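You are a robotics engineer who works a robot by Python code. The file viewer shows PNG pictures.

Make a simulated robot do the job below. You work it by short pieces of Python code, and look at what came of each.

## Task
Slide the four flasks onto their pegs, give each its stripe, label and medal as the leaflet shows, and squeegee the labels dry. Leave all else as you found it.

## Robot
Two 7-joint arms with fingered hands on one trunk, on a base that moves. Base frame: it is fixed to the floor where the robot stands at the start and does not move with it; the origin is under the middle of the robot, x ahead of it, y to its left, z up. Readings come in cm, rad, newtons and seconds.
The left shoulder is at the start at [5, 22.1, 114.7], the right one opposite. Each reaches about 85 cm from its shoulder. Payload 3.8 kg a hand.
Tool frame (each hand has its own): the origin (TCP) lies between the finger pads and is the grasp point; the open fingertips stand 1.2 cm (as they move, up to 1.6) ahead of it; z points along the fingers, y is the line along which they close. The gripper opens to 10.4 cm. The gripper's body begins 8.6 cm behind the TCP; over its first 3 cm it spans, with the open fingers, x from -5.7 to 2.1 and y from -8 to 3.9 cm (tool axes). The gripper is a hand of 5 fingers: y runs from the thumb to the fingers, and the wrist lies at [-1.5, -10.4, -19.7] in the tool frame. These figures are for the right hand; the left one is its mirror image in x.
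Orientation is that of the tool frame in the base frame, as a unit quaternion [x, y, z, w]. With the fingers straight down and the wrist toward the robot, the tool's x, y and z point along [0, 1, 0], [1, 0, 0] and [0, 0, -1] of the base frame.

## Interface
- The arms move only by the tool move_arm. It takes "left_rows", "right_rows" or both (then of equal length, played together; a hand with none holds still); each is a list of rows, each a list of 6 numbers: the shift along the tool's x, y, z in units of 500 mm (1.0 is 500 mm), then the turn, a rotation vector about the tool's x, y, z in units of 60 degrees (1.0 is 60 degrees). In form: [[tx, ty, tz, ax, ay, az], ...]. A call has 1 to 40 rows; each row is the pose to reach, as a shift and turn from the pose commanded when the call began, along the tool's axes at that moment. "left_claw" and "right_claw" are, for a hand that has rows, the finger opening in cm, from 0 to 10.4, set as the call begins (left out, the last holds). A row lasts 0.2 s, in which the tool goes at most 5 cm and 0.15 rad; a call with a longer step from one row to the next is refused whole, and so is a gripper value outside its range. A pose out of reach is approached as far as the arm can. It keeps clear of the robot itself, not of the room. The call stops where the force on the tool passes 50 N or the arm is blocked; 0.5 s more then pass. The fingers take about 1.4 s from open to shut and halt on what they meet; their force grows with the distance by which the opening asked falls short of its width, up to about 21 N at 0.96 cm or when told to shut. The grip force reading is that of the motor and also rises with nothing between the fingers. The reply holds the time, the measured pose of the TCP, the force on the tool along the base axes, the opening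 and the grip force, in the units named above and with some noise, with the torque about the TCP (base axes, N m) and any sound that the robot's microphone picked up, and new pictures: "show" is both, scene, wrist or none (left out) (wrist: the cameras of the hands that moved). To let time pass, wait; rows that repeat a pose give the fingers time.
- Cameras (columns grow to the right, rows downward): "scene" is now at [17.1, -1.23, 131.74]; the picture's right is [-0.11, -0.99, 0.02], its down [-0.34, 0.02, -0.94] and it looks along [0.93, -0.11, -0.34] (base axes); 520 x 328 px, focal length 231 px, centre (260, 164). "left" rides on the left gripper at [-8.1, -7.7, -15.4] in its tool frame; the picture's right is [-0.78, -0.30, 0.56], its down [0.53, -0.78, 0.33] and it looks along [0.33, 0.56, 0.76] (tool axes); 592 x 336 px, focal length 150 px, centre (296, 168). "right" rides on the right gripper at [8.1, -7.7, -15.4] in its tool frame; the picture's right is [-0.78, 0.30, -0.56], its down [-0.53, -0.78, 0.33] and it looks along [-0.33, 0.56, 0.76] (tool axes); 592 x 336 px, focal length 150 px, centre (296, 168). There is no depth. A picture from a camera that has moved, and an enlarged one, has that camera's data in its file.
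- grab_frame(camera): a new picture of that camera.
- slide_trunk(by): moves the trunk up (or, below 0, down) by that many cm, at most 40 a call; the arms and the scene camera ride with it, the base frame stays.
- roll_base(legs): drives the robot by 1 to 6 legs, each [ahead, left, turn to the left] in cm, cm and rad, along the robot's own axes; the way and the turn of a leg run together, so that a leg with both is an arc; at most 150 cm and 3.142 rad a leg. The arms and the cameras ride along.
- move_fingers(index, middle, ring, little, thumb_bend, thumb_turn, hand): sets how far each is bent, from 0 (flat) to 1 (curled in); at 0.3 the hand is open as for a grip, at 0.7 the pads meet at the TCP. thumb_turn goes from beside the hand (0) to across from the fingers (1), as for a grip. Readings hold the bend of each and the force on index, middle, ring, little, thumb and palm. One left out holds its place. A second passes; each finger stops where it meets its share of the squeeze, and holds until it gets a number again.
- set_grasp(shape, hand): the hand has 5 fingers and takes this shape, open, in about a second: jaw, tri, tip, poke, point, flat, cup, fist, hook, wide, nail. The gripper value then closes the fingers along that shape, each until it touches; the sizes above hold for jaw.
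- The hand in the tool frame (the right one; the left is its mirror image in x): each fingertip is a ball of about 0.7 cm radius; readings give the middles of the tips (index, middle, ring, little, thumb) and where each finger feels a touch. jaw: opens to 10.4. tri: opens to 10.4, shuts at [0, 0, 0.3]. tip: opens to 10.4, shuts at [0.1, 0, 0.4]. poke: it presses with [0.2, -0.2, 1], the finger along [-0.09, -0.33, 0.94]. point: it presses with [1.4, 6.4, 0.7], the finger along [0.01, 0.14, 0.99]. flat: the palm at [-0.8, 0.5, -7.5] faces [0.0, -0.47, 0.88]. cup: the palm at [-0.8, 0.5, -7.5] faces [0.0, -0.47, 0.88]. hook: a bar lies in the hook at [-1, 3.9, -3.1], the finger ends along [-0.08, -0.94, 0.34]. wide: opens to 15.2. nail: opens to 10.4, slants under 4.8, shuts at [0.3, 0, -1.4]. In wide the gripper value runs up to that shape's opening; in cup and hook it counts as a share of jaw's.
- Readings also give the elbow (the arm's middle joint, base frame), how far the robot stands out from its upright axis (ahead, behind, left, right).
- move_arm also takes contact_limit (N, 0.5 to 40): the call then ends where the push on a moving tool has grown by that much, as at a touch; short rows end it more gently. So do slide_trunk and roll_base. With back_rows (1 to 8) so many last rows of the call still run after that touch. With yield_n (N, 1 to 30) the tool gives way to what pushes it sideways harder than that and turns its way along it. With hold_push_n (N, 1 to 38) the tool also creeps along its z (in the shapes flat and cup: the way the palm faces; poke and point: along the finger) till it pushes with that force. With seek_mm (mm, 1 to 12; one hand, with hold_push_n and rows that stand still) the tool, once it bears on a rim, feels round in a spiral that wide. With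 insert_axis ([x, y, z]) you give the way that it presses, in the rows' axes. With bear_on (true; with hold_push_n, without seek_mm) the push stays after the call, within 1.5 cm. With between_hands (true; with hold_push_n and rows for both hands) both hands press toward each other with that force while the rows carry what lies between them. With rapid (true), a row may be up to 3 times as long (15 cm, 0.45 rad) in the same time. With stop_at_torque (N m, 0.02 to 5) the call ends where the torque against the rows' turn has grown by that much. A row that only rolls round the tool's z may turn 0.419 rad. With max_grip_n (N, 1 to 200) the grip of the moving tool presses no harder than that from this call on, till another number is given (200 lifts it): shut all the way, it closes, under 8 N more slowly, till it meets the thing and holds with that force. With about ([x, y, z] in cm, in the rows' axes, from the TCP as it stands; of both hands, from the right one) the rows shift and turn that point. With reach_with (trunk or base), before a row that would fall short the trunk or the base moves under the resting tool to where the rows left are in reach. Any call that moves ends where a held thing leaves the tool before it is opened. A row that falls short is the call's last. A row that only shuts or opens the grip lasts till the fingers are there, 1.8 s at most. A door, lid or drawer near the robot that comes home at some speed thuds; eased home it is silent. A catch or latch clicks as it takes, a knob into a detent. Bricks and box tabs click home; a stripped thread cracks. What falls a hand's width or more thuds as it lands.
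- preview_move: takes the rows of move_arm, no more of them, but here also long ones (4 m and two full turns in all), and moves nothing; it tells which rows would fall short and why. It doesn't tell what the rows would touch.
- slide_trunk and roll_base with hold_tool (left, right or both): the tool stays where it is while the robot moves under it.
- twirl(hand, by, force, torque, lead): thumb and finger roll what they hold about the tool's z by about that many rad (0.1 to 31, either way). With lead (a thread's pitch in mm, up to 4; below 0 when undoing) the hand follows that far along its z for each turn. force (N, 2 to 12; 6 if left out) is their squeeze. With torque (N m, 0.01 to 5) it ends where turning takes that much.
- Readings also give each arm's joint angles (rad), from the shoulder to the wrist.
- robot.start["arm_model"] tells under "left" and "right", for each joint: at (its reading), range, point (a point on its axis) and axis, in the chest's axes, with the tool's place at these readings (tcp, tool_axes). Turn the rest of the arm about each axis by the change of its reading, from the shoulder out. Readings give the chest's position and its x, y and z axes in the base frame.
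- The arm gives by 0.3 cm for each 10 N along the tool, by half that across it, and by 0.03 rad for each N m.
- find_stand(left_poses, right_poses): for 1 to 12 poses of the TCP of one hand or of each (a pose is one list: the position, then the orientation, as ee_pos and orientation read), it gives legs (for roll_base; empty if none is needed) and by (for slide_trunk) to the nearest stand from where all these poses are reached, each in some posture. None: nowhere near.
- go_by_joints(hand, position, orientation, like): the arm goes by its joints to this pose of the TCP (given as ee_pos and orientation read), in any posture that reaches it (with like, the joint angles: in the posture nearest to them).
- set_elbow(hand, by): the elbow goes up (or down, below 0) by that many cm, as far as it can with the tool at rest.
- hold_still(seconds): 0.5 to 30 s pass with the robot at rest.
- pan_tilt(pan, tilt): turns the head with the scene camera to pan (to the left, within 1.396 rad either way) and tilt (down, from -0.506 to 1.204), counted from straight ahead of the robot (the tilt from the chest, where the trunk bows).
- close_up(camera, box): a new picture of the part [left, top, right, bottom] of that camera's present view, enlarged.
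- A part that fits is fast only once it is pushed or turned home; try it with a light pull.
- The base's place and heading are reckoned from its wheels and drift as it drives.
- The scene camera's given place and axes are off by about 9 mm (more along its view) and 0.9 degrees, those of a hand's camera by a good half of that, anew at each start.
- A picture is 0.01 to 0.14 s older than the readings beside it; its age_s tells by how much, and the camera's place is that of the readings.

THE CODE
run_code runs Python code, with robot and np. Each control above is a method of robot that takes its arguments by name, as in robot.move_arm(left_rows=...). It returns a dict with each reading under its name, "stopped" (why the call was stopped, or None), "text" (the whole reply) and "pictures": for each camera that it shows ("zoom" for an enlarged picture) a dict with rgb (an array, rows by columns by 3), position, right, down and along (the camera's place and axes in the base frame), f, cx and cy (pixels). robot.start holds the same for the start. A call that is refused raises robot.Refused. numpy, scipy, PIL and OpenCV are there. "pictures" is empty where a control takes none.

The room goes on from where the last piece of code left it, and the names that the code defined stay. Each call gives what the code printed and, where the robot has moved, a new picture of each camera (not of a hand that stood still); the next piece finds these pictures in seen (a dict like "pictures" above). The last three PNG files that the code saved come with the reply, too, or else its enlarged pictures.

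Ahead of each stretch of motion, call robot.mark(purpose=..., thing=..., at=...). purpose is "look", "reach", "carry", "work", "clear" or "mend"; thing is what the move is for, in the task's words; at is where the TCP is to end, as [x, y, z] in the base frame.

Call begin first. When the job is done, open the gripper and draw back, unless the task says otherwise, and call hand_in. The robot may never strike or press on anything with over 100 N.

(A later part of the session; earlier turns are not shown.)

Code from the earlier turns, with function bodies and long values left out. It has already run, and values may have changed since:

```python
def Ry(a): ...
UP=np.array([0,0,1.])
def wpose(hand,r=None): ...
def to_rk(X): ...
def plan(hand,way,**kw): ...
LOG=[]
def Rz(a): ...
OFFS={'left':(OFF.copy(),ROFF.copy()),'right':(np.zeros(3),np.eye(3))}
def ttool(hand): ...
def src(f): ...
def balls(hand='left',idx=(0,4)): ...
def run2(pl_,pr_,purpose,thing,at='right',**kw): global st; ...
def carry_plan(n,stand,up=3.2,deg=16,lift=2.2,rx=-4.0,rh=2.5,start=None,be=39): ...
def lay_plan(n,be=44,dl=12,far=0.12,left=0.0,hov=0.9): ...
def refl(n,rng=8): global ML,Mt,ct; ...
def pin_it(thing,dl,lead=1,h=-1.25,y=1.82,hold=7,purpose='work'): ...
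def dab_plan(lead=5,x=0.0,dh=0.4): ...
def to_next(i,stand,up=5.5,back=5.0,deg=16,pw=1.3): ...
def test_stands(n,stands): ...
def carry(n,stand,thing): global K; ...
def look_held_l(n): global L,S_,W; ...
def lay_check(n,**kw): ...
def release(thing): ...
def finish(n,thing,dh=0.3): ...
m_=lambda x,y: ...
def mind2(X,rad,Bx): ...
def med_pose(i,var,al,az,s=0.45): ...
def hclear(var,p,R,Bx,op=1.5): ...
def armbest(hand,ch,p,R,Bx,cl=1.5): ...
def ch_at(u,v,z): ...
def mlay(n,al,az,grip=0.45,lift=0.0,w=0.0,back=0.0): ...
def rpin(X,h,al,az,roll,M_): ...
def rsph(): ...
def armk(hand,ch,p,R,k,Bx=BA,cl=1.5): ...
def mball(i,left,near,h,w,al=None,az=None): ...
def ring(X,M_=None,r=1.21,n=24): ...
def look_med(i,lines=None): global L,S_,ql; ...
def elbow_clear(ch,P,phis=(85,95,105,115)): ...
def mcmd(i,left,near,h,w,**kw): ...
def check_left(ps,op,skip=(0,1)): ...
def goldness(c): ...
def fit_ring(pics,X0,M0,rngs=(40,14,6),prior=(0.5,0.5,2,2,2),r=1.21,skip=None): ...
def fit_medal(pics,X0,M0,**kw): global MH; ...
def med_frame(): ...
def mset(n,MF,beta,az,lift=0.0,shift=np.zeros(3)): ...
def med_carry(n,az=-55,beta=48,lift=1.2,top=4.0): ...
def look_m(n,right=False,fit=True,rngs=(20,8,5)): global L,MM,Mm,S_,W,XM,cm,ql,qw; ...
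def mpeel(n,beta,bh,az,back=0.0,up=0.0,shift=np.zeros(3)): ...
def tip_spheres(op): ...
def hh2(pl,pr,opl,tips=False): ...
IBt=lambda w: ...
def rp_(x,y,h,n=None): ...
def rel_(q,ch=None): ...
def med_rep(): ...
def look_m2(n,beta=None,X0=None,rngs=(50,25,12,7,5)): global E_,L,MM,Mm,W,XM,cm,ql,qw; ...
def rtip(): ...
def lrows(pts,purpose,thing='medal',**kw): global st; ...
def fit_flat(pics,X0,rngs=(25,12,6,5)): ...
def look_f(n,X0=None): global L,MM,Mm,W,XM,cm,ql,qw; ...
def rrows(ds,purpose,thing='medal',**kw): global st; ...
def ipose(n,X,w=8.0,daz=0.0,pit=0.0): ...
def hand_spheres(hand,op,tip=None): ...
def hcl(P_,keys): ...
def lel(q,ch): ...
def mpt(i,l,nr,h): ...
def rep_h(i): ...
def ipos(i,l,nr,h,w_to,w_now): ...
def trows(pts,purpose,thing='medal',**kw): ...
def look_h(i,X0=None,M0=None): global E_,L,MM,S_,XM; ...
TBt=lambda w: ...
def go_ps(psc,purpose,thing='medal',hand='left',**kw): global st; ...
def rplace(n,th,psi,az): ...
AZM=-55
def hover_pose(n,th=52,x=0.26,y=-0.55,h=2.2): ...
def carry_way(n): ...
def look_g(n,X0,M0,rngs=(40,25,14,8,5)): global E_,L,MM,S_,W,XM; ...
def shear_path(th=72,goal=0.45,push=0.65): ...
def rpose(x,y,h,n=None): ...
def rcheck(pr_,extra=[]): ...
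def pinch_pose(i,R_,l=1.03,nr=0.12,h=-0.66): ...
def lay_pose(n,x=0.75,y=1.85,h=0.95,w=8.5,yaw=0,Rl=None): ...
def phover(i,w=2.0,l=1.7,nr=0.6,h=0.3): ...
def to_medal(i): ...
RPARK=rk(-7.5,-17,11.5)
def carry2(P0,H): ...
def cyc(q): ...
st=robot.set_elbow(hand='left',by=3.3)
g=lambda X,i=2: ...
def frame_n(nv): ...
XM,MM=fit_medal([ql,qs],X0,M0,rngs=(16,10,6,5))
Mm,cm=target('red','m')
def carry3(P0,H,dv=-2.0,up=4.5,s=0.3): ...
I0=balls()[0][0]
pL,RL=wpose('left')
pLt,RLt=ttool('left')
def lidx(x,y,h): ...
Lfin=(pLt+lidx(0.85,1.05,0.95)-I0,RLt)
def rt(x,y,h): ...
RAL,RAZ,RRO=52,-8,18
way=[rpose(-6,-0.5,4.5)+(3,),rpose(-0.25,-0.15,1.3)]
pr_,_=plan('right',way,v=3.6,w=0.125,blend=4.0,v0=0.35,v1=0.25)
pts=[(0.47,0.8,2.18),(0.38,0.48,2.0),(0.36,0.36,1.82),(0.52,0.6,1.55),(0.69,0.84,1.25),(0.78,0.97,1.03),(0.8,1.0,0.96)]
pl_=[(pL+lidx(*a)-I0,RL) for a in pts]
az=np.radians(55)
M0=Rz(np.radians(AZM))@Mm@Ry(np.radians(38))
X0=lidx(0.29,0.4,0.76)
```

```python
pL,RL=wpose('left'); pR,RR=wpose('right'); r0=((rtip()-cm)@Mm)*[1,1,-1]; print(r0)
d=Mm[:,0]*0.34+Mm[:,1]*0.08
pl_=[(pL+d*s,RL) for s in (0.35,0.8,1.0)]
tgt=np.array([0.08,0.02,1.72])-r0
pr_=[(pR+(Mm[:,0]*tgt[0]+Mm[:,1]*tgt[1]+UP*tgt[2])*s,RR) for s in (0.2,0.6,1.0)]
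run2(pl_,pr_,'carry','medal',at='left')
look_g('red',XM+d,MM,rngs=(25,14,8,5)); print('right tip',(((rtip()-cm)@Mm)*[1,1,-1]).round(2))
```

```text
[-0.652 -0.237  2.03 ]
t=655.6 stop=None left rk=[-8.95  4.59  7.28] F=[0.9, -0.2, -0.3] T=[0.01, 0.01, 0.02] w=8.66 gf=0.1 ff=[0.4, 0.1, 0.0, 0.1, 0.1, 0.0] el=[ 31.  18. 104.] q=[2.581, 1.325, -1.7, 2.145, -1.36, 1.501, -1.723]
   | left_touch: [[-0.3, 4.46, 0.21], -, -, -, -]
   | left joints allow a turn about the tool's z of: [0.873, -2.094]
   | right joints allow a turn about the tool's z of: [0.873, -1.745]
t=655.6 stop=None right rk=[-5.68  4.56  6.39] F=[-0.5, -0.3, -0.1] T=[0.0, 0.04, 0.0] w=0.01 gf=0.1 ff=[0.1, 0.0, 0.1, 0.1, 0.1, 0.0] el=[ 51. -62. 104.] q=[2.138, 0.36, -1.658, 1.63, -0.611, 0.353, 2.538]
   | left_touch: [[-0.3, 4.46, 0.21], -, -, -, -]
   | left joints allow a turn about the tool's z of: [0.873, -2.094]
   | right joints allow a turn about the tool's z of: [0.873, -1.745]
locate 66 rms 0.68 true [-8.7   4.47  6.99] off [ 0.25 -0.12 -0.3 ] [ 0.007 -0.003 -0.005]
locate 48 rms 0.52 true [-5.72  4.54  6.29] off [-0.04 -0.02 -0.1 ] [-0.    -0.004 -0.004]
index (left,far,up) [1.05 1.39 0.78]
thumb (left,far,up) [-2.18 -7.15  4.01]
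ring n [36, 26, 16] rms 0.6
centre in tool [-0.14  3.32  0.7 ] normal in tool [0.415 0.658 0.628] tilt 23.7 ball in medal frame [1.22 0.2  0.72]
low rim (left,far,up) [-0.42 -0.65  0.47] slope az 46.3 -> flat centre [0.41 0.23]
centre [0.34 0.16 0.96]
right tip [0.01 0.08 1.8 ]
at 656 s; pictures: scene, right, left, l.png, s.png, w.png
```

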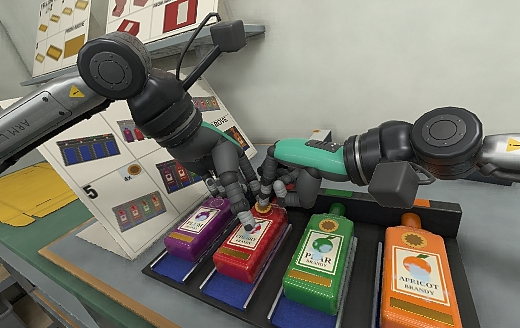

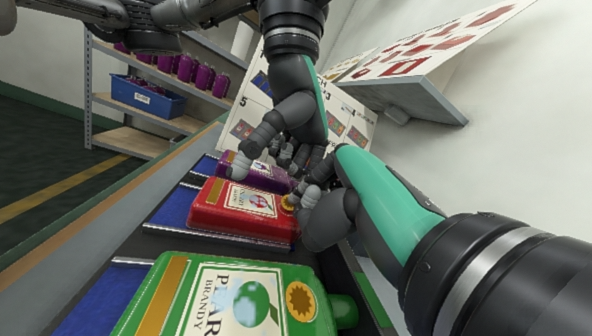

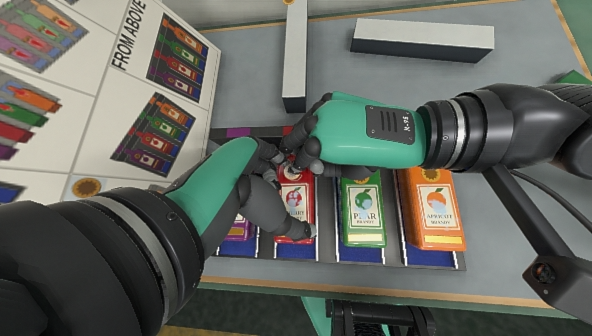

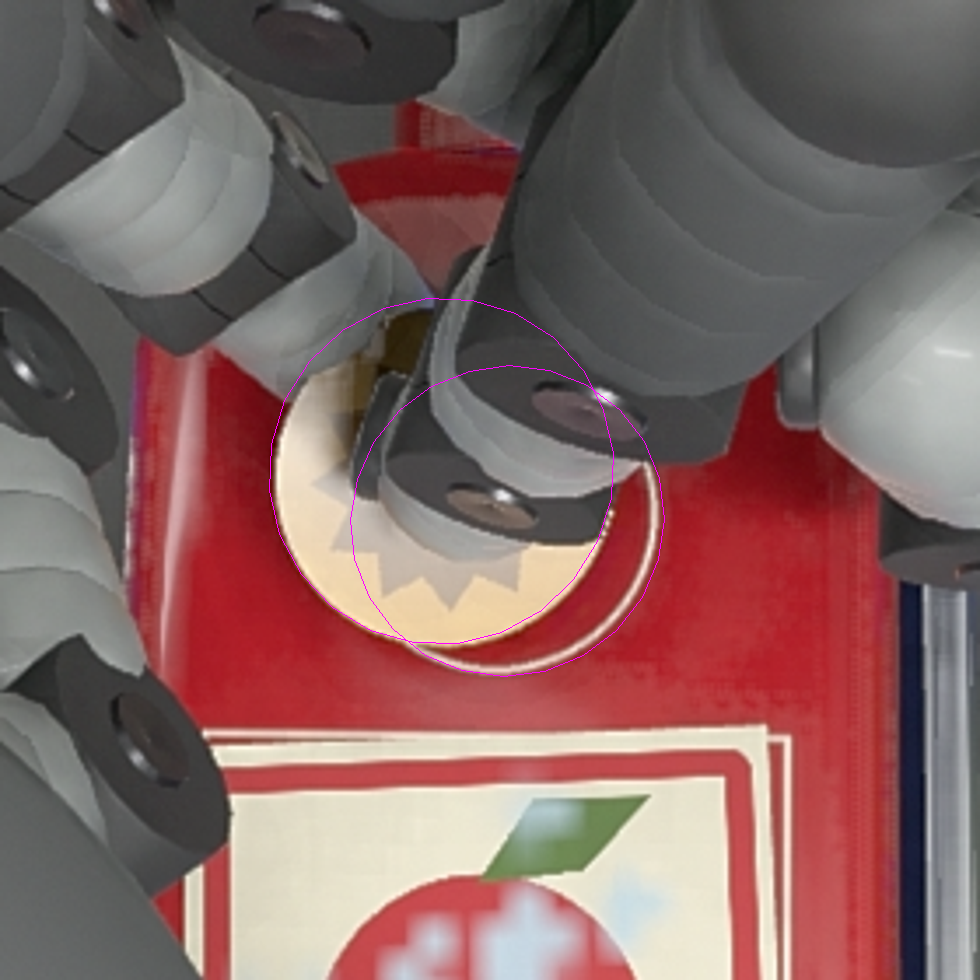

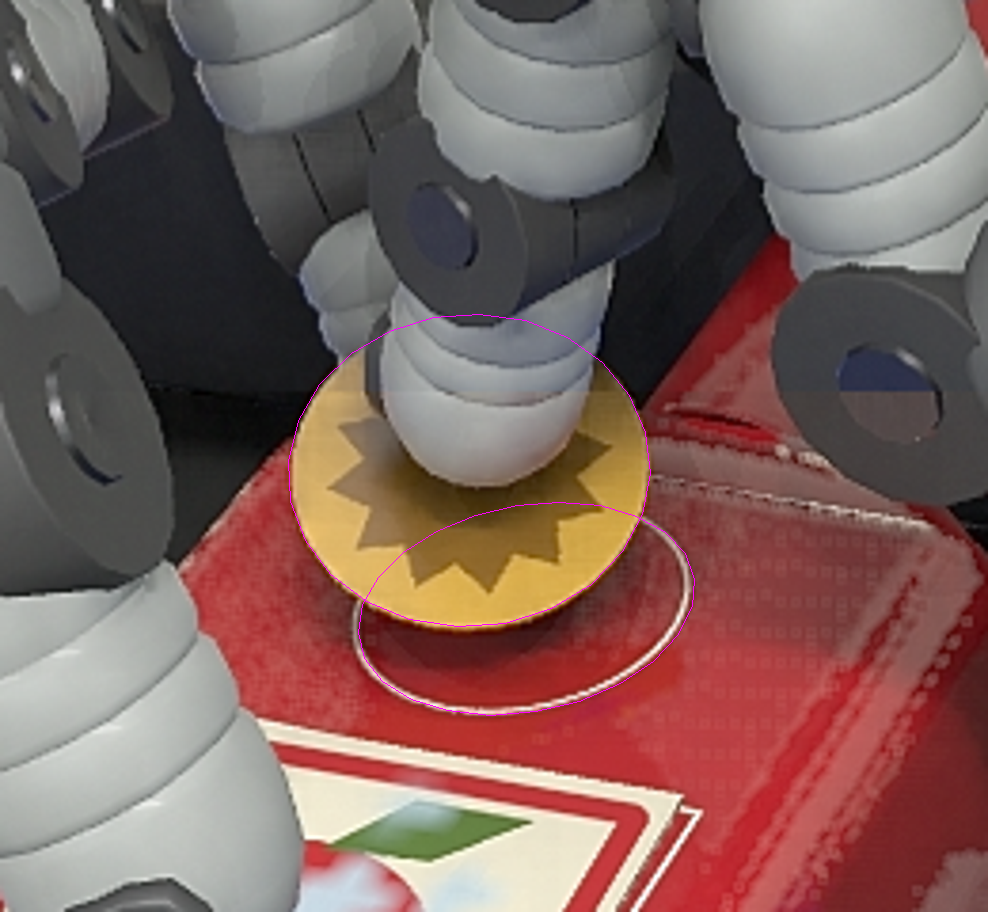

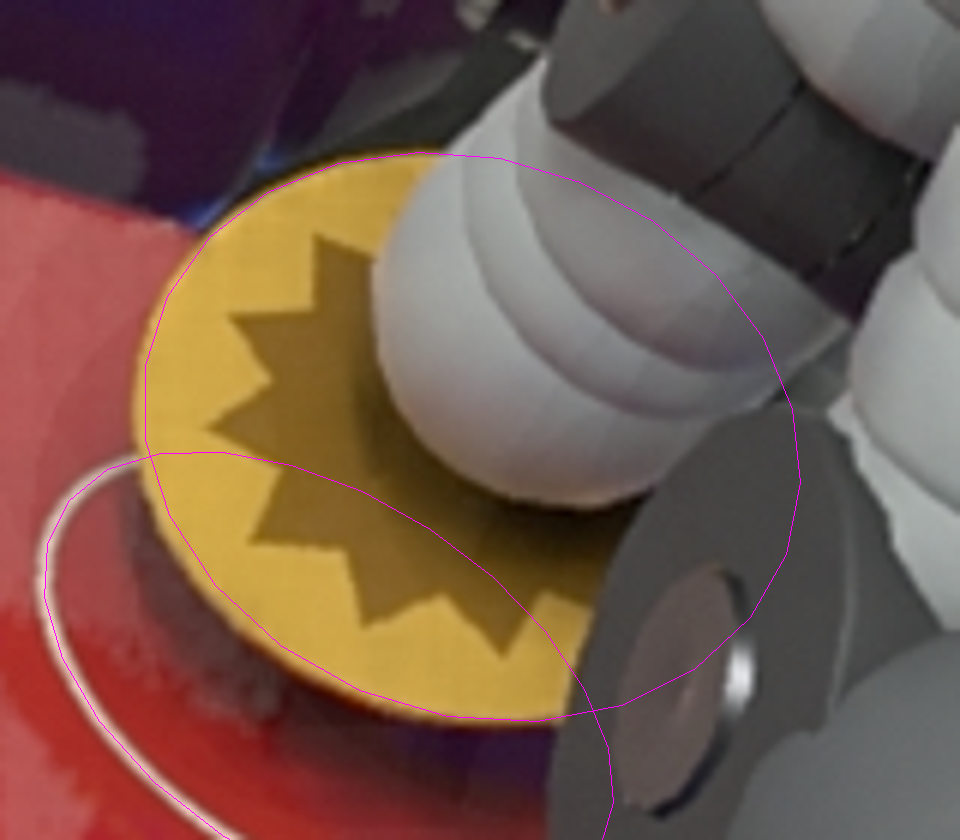

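```python
rrows([(0,0,-0.2),(0,0,-0.4),(0,0,-0.58),(0,0,-0.72),(0,0,-0.82)],'work')
print(st['left_finger forces'],st['right_finger forces'])
look_m('red',right=True,fit=False); print('right tip',(((rtip()-cm)@Mm)*[1,1,-1]).round(2))
```

```text
t=657.5 stop=None right rk=[-5.6   4.68  5.68] F=[-0.4, -1.4, 4.5] T=[0.02, -0.01, 0.02] w=0.01 gf=0.1 ff=[4.7, 0.0, 0.1, 0.0, 0.1, 0.1] el=[ 51. -61. 103.] q=[2.121, 0.36, -1.66, 1.63, -0.613, 0.344, 2.524]
   | left_touch: [[0.04, 4.95, 0.39], -, -, -, -]
   | right_touch: [[-0.33, 0.27, 1.03], -, -, -, -]
   | right joints allow a turn about the tool's z of: [0.873, -1.745]
[3.3, 0.0, 0.1, 0.0, 0.0, 0.1] [4.7, 0.0, 0.1, 0.0, 0.1, 0.1]
locate 70 rms 0.68 true [-8.67  4.5   6.96] off [ 0.24 -0.13 -0.28] [ 0.006 -0.005 -0.006]
locate 48 rms 0.59 true [-5.69  4.59  5.69] off [-0.08 -0.09  0.01] [ 0.001 -0.004 -0.003]
index (left,far,up) [1.35 1.56 0.65]
thumb (left,far,up) [-2.23 -7.09  4.01]
right tip [0.05 0.11 1.2 ]
at 657 s; pictures: scene, right, l.png, s.png, w.png
```

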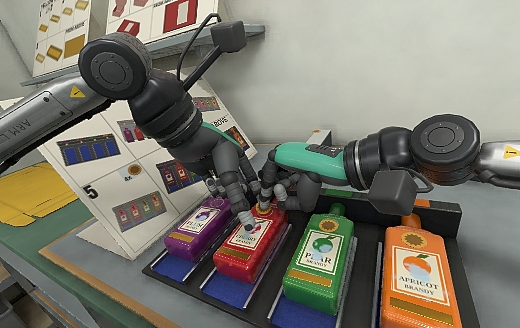

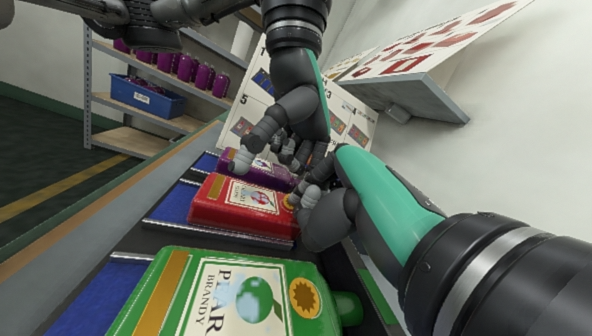

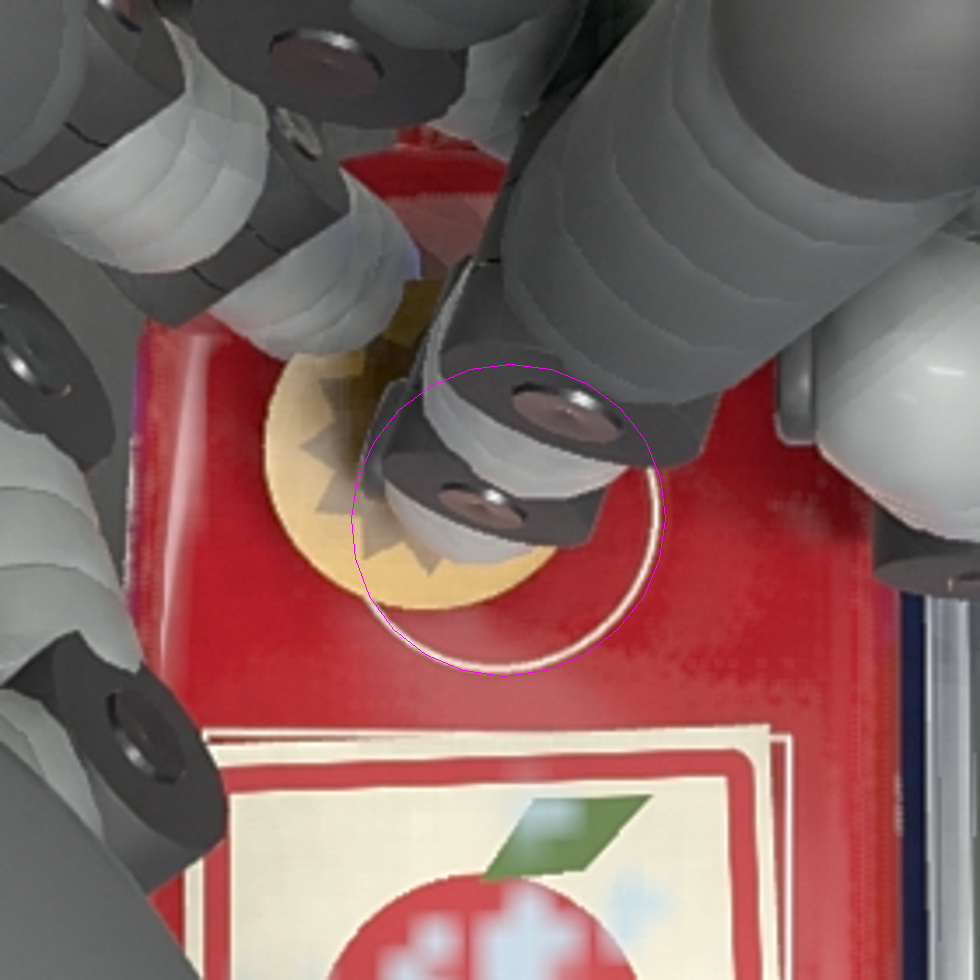

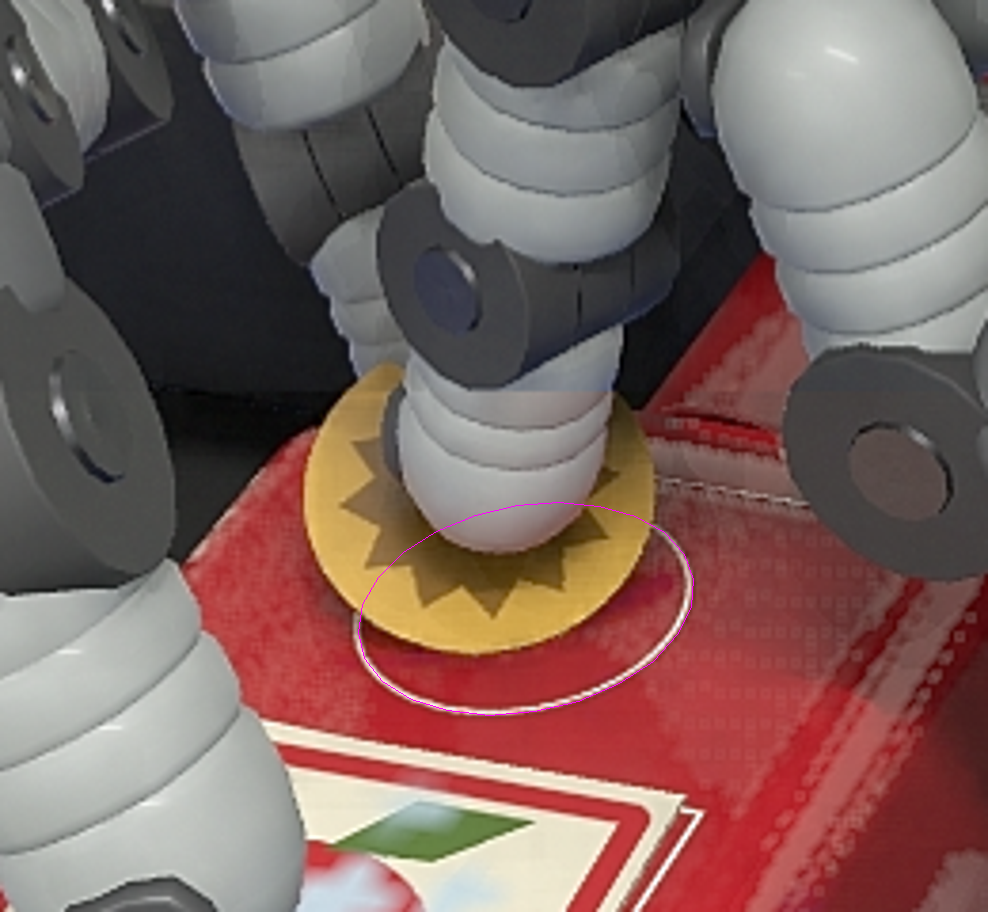

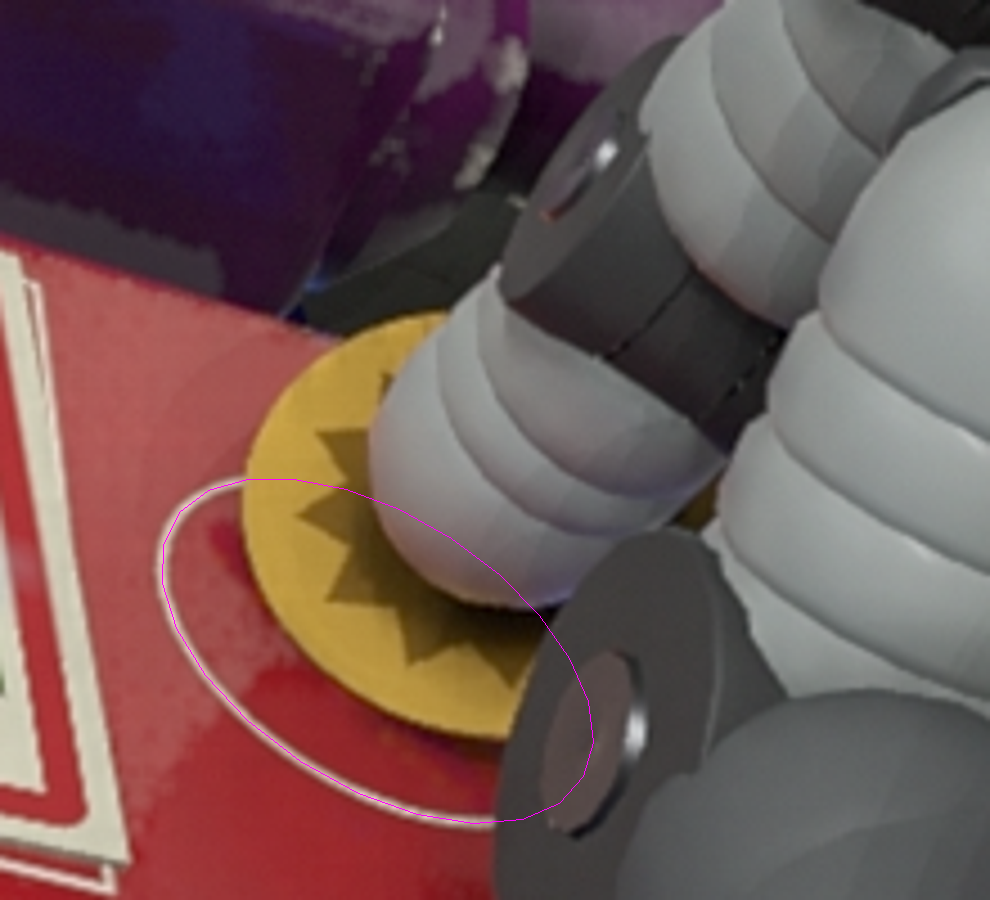

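```python
M0=Rz(np.radians(-47))@Mm@Ry(np.radians(30)); X0=lidx(0.45,0.5,0.6)
look_g('red',X0,M0,rngs=(25,14,8,5))
for s_ in LOG[-60:]:
    if 586<s_['clock']<636 or s_['clock']>650: print(round(s_['clock'],1),s_['left_finger forces'][0],s_['right_finger forces'][0],np.round(s_['right_ee_pos'],2),np.round(s_['left_ee_pos'],2),s_['left_fingertips'][0])
```

```text
locate 70 rms 0.7 true [-8.67  4.5   6.96] off [ 0.25 -0.13 -0.28] [ 0.006 -0.004 -0.006]
locate 47 rms 0.65 true [-5.68  4.57  5.7 ] off [-0.08 -0.11  0.02] [ 0.001 -0.005 -0.002]
index (left,far,up) [1.35 1.56 0.65]
thumb (left,far,up) [-2.23 -7.08  4.02]
ring n [35, 23, 22] rms 0.56
centre in tool [-0.07  3.7   0.94] normal in tool [0.379 0.72  0.582] tilt 28.0 ball in medal frame [1.29 0.09 0.6 ]
low rim (left,far,up) [-0.21 -0.39  0.01] slope az 51.4 -> flat centre [0.54 0.56]
centre [0.46 0.45 0.57]
588.4 0.0 0.0 [ 69.57 -26.94  99.89] [63.66 -1.61 94.13] [-0.06, 5.77, 0.34]
591.5 0.1 0.1 [66.26 -0.12 94.82] [62.87 -0.74 95.53] [-0.06, 5.77, 0.34]
609.8 0.0 0.0 [66.11  1.25 93.61] [62.83 -0.92 95.34] [-0.06, 5.77, 0.34]
627.2 0.0 0.0 [65.94  1.04 93.52] [63.97  0.47 97.35] [0.1, 5.19, 0.4]
629.1 0.0 0.1 [65.98  1.26 93.09] [63.21  2.45 98.33] [-0.01, 5.2, 0.37]
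630.7 0.0 0.2 [66.31  1.45 93.27] [63.2   2.45 98.33] [-0.01, 5.2, 0.37]
631.7 0.1 1.1 [66.69  1.41 93.08] [63.18  2.44 98.34] [-0.01, 5.2, 0.37]
634.0 0.1 11.8 [65.91  1.36 93.03] [63.05  2.31 98.42] [-0.01, 5.2, 0.37]
635.1 0.0 11.8 [65.9   1.41 92.96] [63.08  2.35 98.46] [-0.01, 5.2, 0.37]
654.5 0.4 0.1 [63.15  9.56 94.57] [60.29  8.8  95.35] [-0.03, 4.95, 0.37]
655.6 0.4 0.1 [63.18 10.35 94.43] [60.09  9.3  95.33] [-0.12, 4.98, 0.45]
657.5 3.3 4.7 [63.22 10.49 93.72] [60.11  9.35 95.29] [0.06, 5.23, 0.39]
at 657 s; pictures: l.png, s.png, w.png
```

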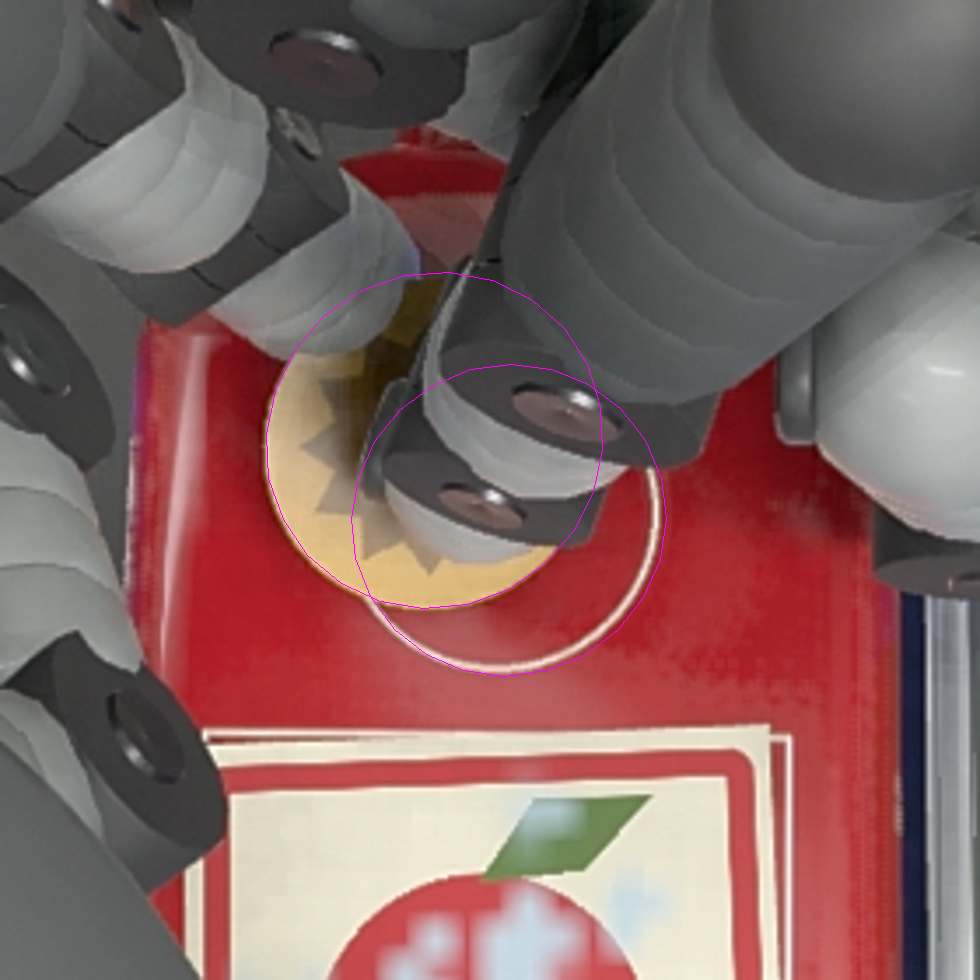

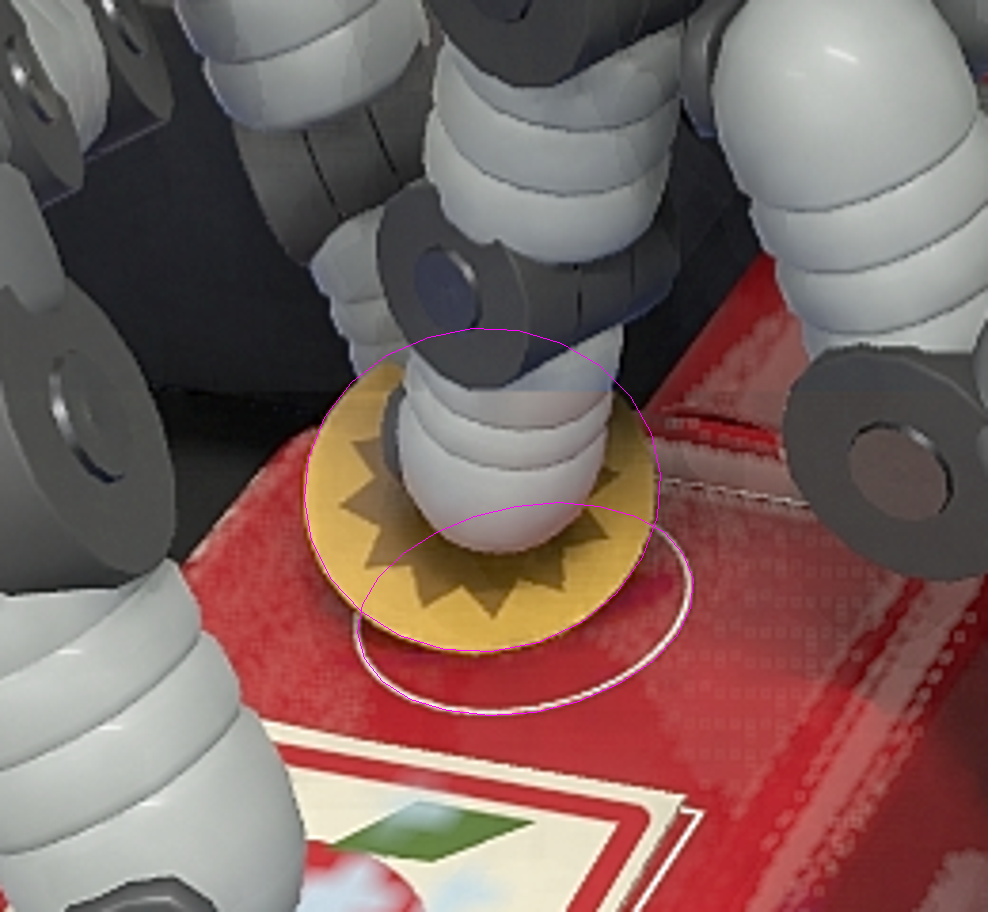

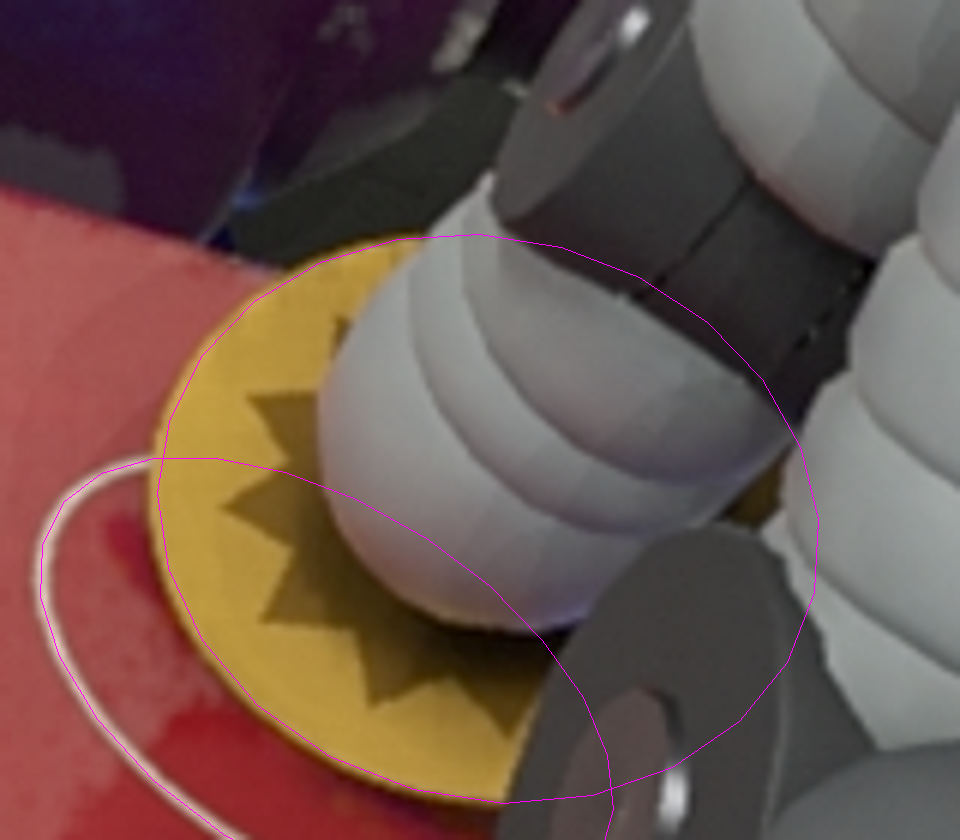

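```python
pL,RL=wpose('left'); pR,RR=wpose('right')
pl_=[(pL+UP*0.3*s,RL) for s in (0.3,0.65,1.0)]
pr_=[(pR+UP*-0.18*s,RR) for s in (0.4,0.8,1.0)]
print(st['text'][:300])
run2(pl_,pr_,'work','medal',at='right')
look_m('red',right=True,fit=False); print('right tip',(((rtip()-cm)@Mm)*[1,1,-1]).round(2))
```

```text
clock: 657.5
left_ee_pos: [60.11, 9.35, 95.29]
left_orientation: [0.369, 0.894, -0.233, 0.1]
left_wrist_force: [0.3, 2.0, -2.5]
left_wrist_torque: [-0.01, 0.0, 0.06]
left_grip_width: 8.39
left_gripper_force: 0.1
left_shape: tip
left_bend: [0.35, 0.93, 0.95, 0.96, 0.39, 0.98]
left_finger forces: [3.3
t=658.6 stop=None left rk=[-8.82  4.49  7.41] F=[1.5, 1.6, -3.0] T=[-0.01, 0.08, 0.04] w=8.23 gf=0.1 ff=[4.1, 0.0, 0.1, 0.1, 0.0, 0.0] el=[ 31.  17. 104.] q=[2.581, 1.318, -1.696, 2.135, -1.354, 1.506, -1.726]
   | left_touch: [[-0.08, 4.59, 0.38], -, -, -, -]
   | right_touch: [[-0.41, 0.22, 0.89], -, -, -, -]
   | left joints allow a turn about the tool's z of: [0.873, -2.094]
   | right joints allow a turn about the tool's z of: [0.873, -1.745]
t=658.6 stop=None right rk=[-5.65  4.53  5.68] F=[-2.2, -4.3, 7.9] T=[0.05, 0.01, 0.05] w=0.01 gf=0.0 ff=[8.7, 0.0, 0.0, 0.0, 0.0, 0.1] el=[ 51. -62. 103.] q=[2.119, 0.363, -1.658, 1.635, -0.613, 0.342, 2.522]
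   | left_touch: [[-0.08, 4.59, 0.38], -, -, -, -]
   | right_touch: [[-0.41, 0.22, 0.89], -, -, -, -]
   | left joints allow a turn about the tool's z of: [0.873, -2.094]
   | right joints allow a turn about the tool's z of: [0.873, -1.745]
locate 68 rms 0.72 true [-8.57  4.55  7.33] off [ 0.25  0.06 -0.09] [ 0.006 -0.006 -0.002]
locate 47 rms 0.61 true [-5.7  4.6  5.5] off [-0.05  0.07 -0.17] [-0.002 -0.001  0.001]
index (left,far,up) [1.23 1.43 1.04]
thumb (left,far,up) [-2.18 -6.99  4.39]
right tip [-0.07  0.05  0.94]
at 660 s; pictures: scene, left, l.png, s.png, w.png
```

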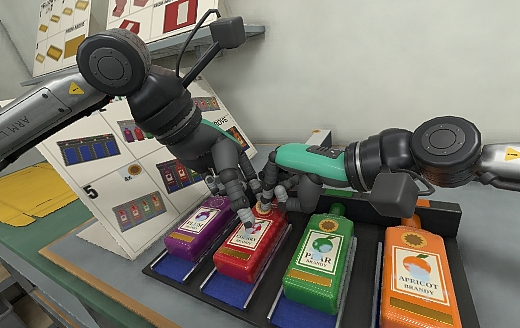

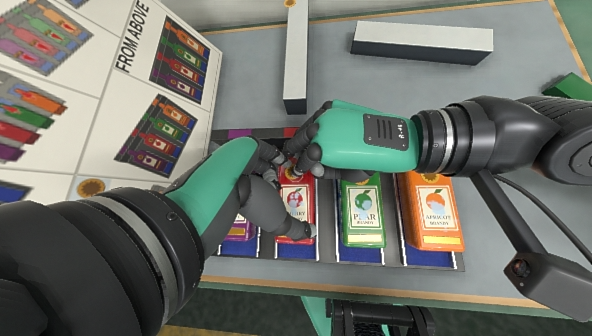

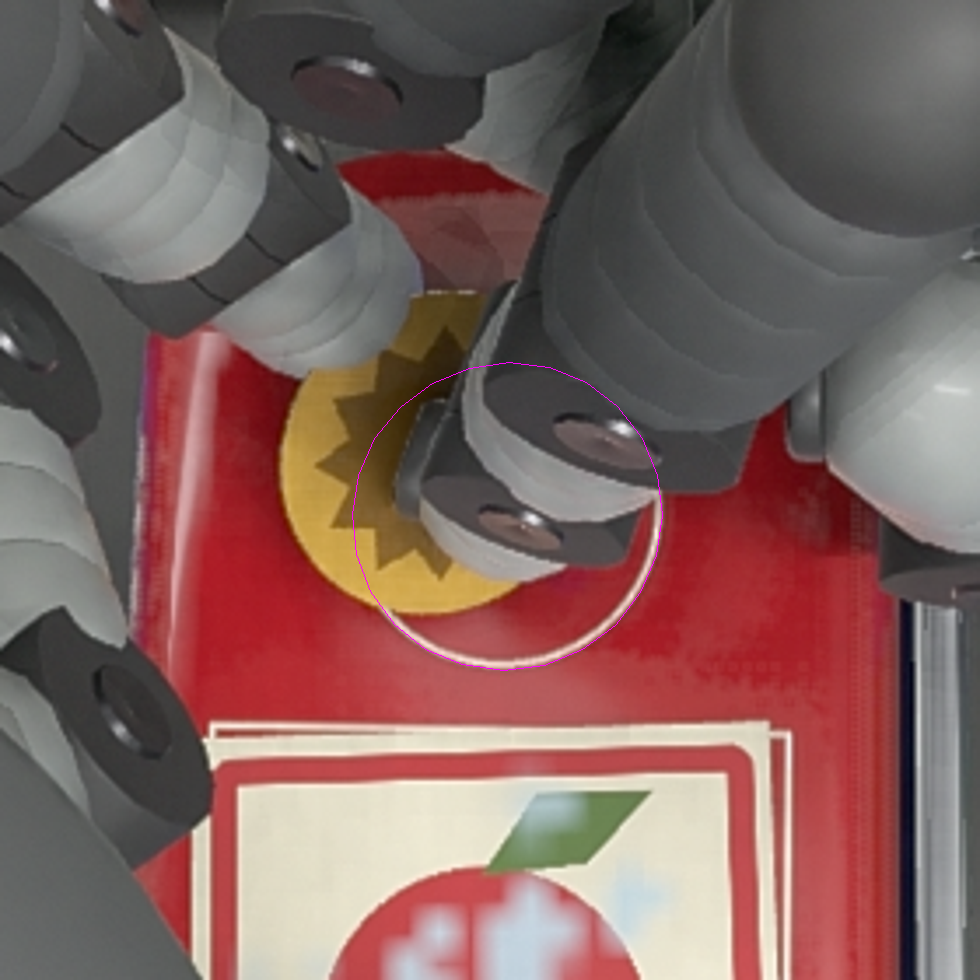

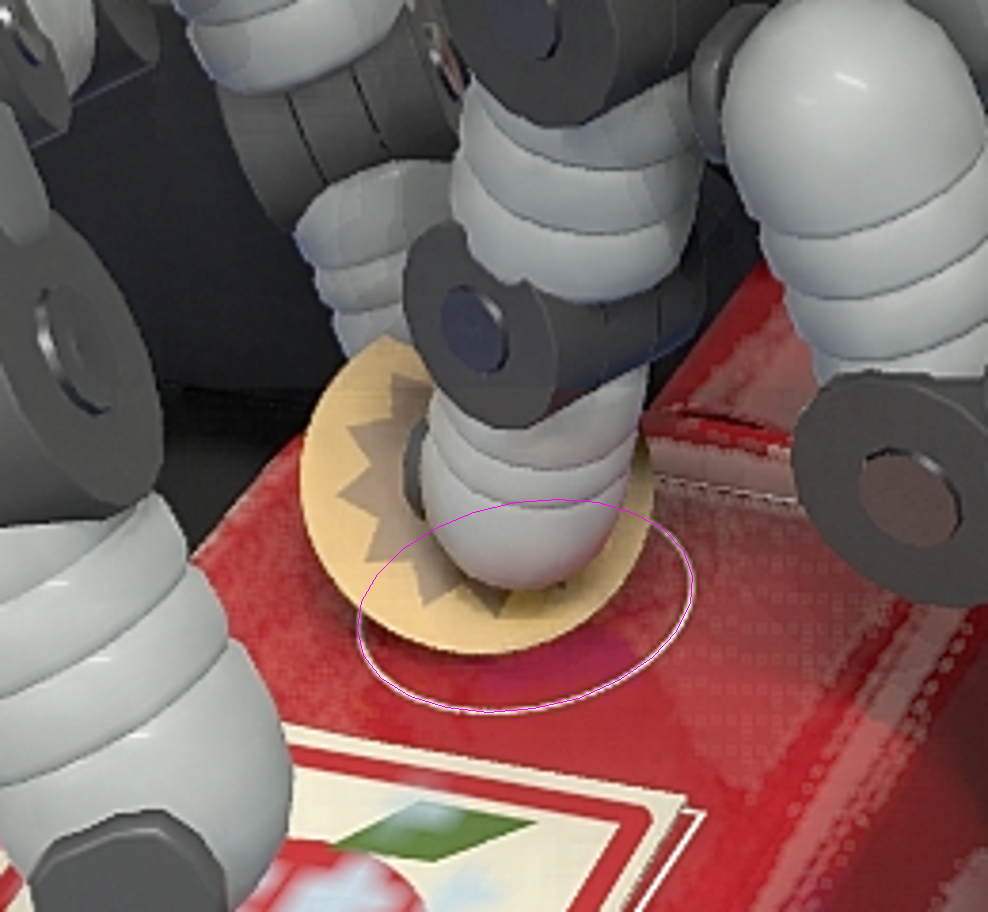

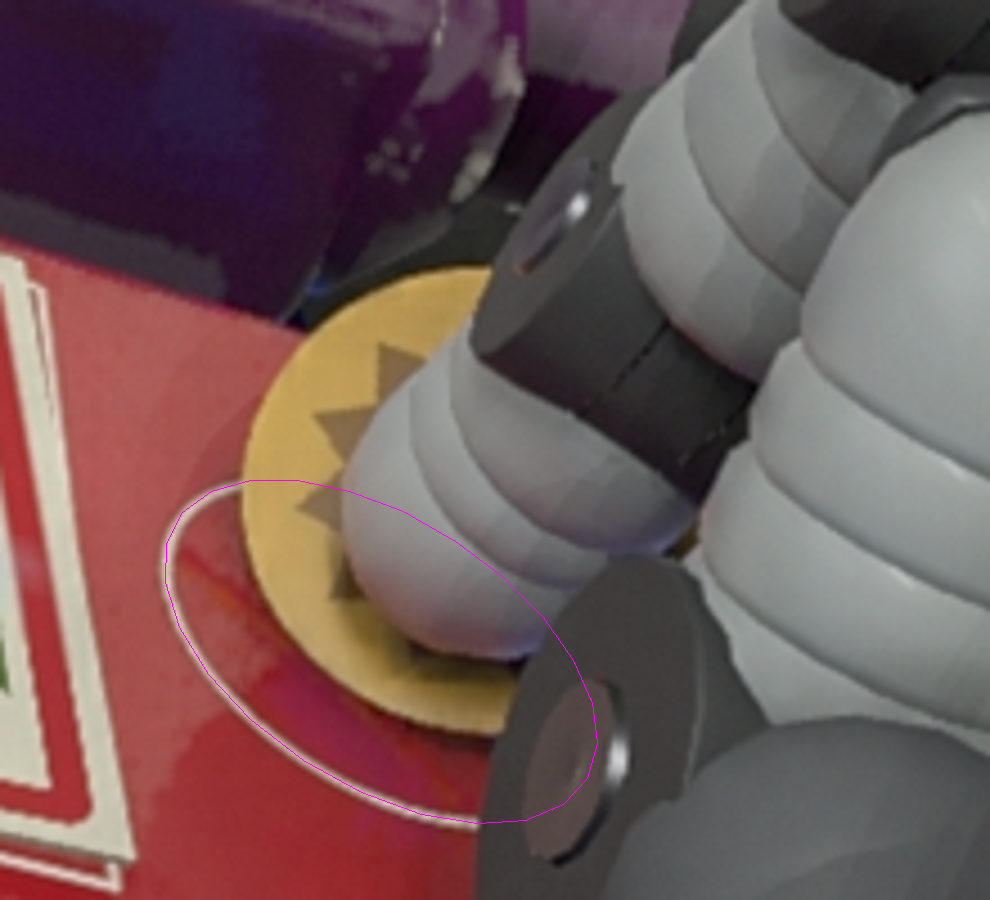

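```python
pL,RL=wpose('left'); pR,RR=wpose('right'); az=np.radians(52); dv=Mm[:,0]*np.cos(az)+Mm[:,1]*np.sin(az)
pl_=[(pL-dv*0.25*s,RL) for s in (0.3,0.65,1.0)]
pr_=[(pR+(dv*0.35+UP*0.08)*s,RR) for s in (0.3,0.65,1.0)]
run2(pl_,pr_,'work','medal',at='right')
look_m('red',right=True,fit=False); print('right tip',(((rtip()-cm)@Mm)*[1,1,-1]).round(2))
```

```text
t=660.9 stop=None left rk=[-9.02  4.4   7.52] F=[3.1, 4.4, -0.5] T=[0.02, -0.01, 0.07] w=8.33 gf=0.1 ff=[5.0, 0.0, 0.1, 0.0, 0.0, 0.0] el=[ 31.  18. 104.] q=[2.583, 1.323, -1.693, 2.143, -1.356, 1.508, -1.719]
   | left_touch: [[-0.15, 4.64, 0.3], -, -, -, -]
   | right_touch: [[-0.12, -0.03, 0.56], -, -, -, -]
   | left joints allow a turn about the tool's z of: [0.873, -2.094]
   | right joints allow a turn about the tool's z of: [0.873, -1.571]
t=660.9 stop=None right rk=[-5.57  4.72  5.52] F=[-3.5, -4.2, 6.6] T=[-0.02, -0.01, 0.01] w=0.01 gf=0.0 ff=[8.3, 0.1, 0.0, 0.0, 0.0, 0.0] el=[ 51. -62. 103.] q=[2.115, 0.354, -1.656, 1.621, -0.611, 0.351, 2.517]
   | left_touch: [[-0.15, 4.64, 0.3], -, -, -, -]
   | right_touch: [[-0.12, -0.03, 0.56], -, -, -, -]
   | left joints allow a turn about the tool's z of: [0.873, -2.094]
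   | right joints allow a turn about the tool's z of: [0.873, -1.571]
locate 63 rms 0.68 true [-8.79  4.48  7.33] off [ 0.23  0.08 -0.19] [ 0.004 -0.005 -0.007]
locate 42 rms 0.79 true [-5.65  4.41  5.65] off [-0.08 -0.31  0.14] [ 0.002 -0.004 -0.001]
index (left,far,up) [1.2  1.36 1.09]
thumb (left,far,up) [-2.25 -7.21  4.38]
right tip [-0.49  0.07  1.17]
at 661 s; pictures: scene, l.png, s.png, w.png
```

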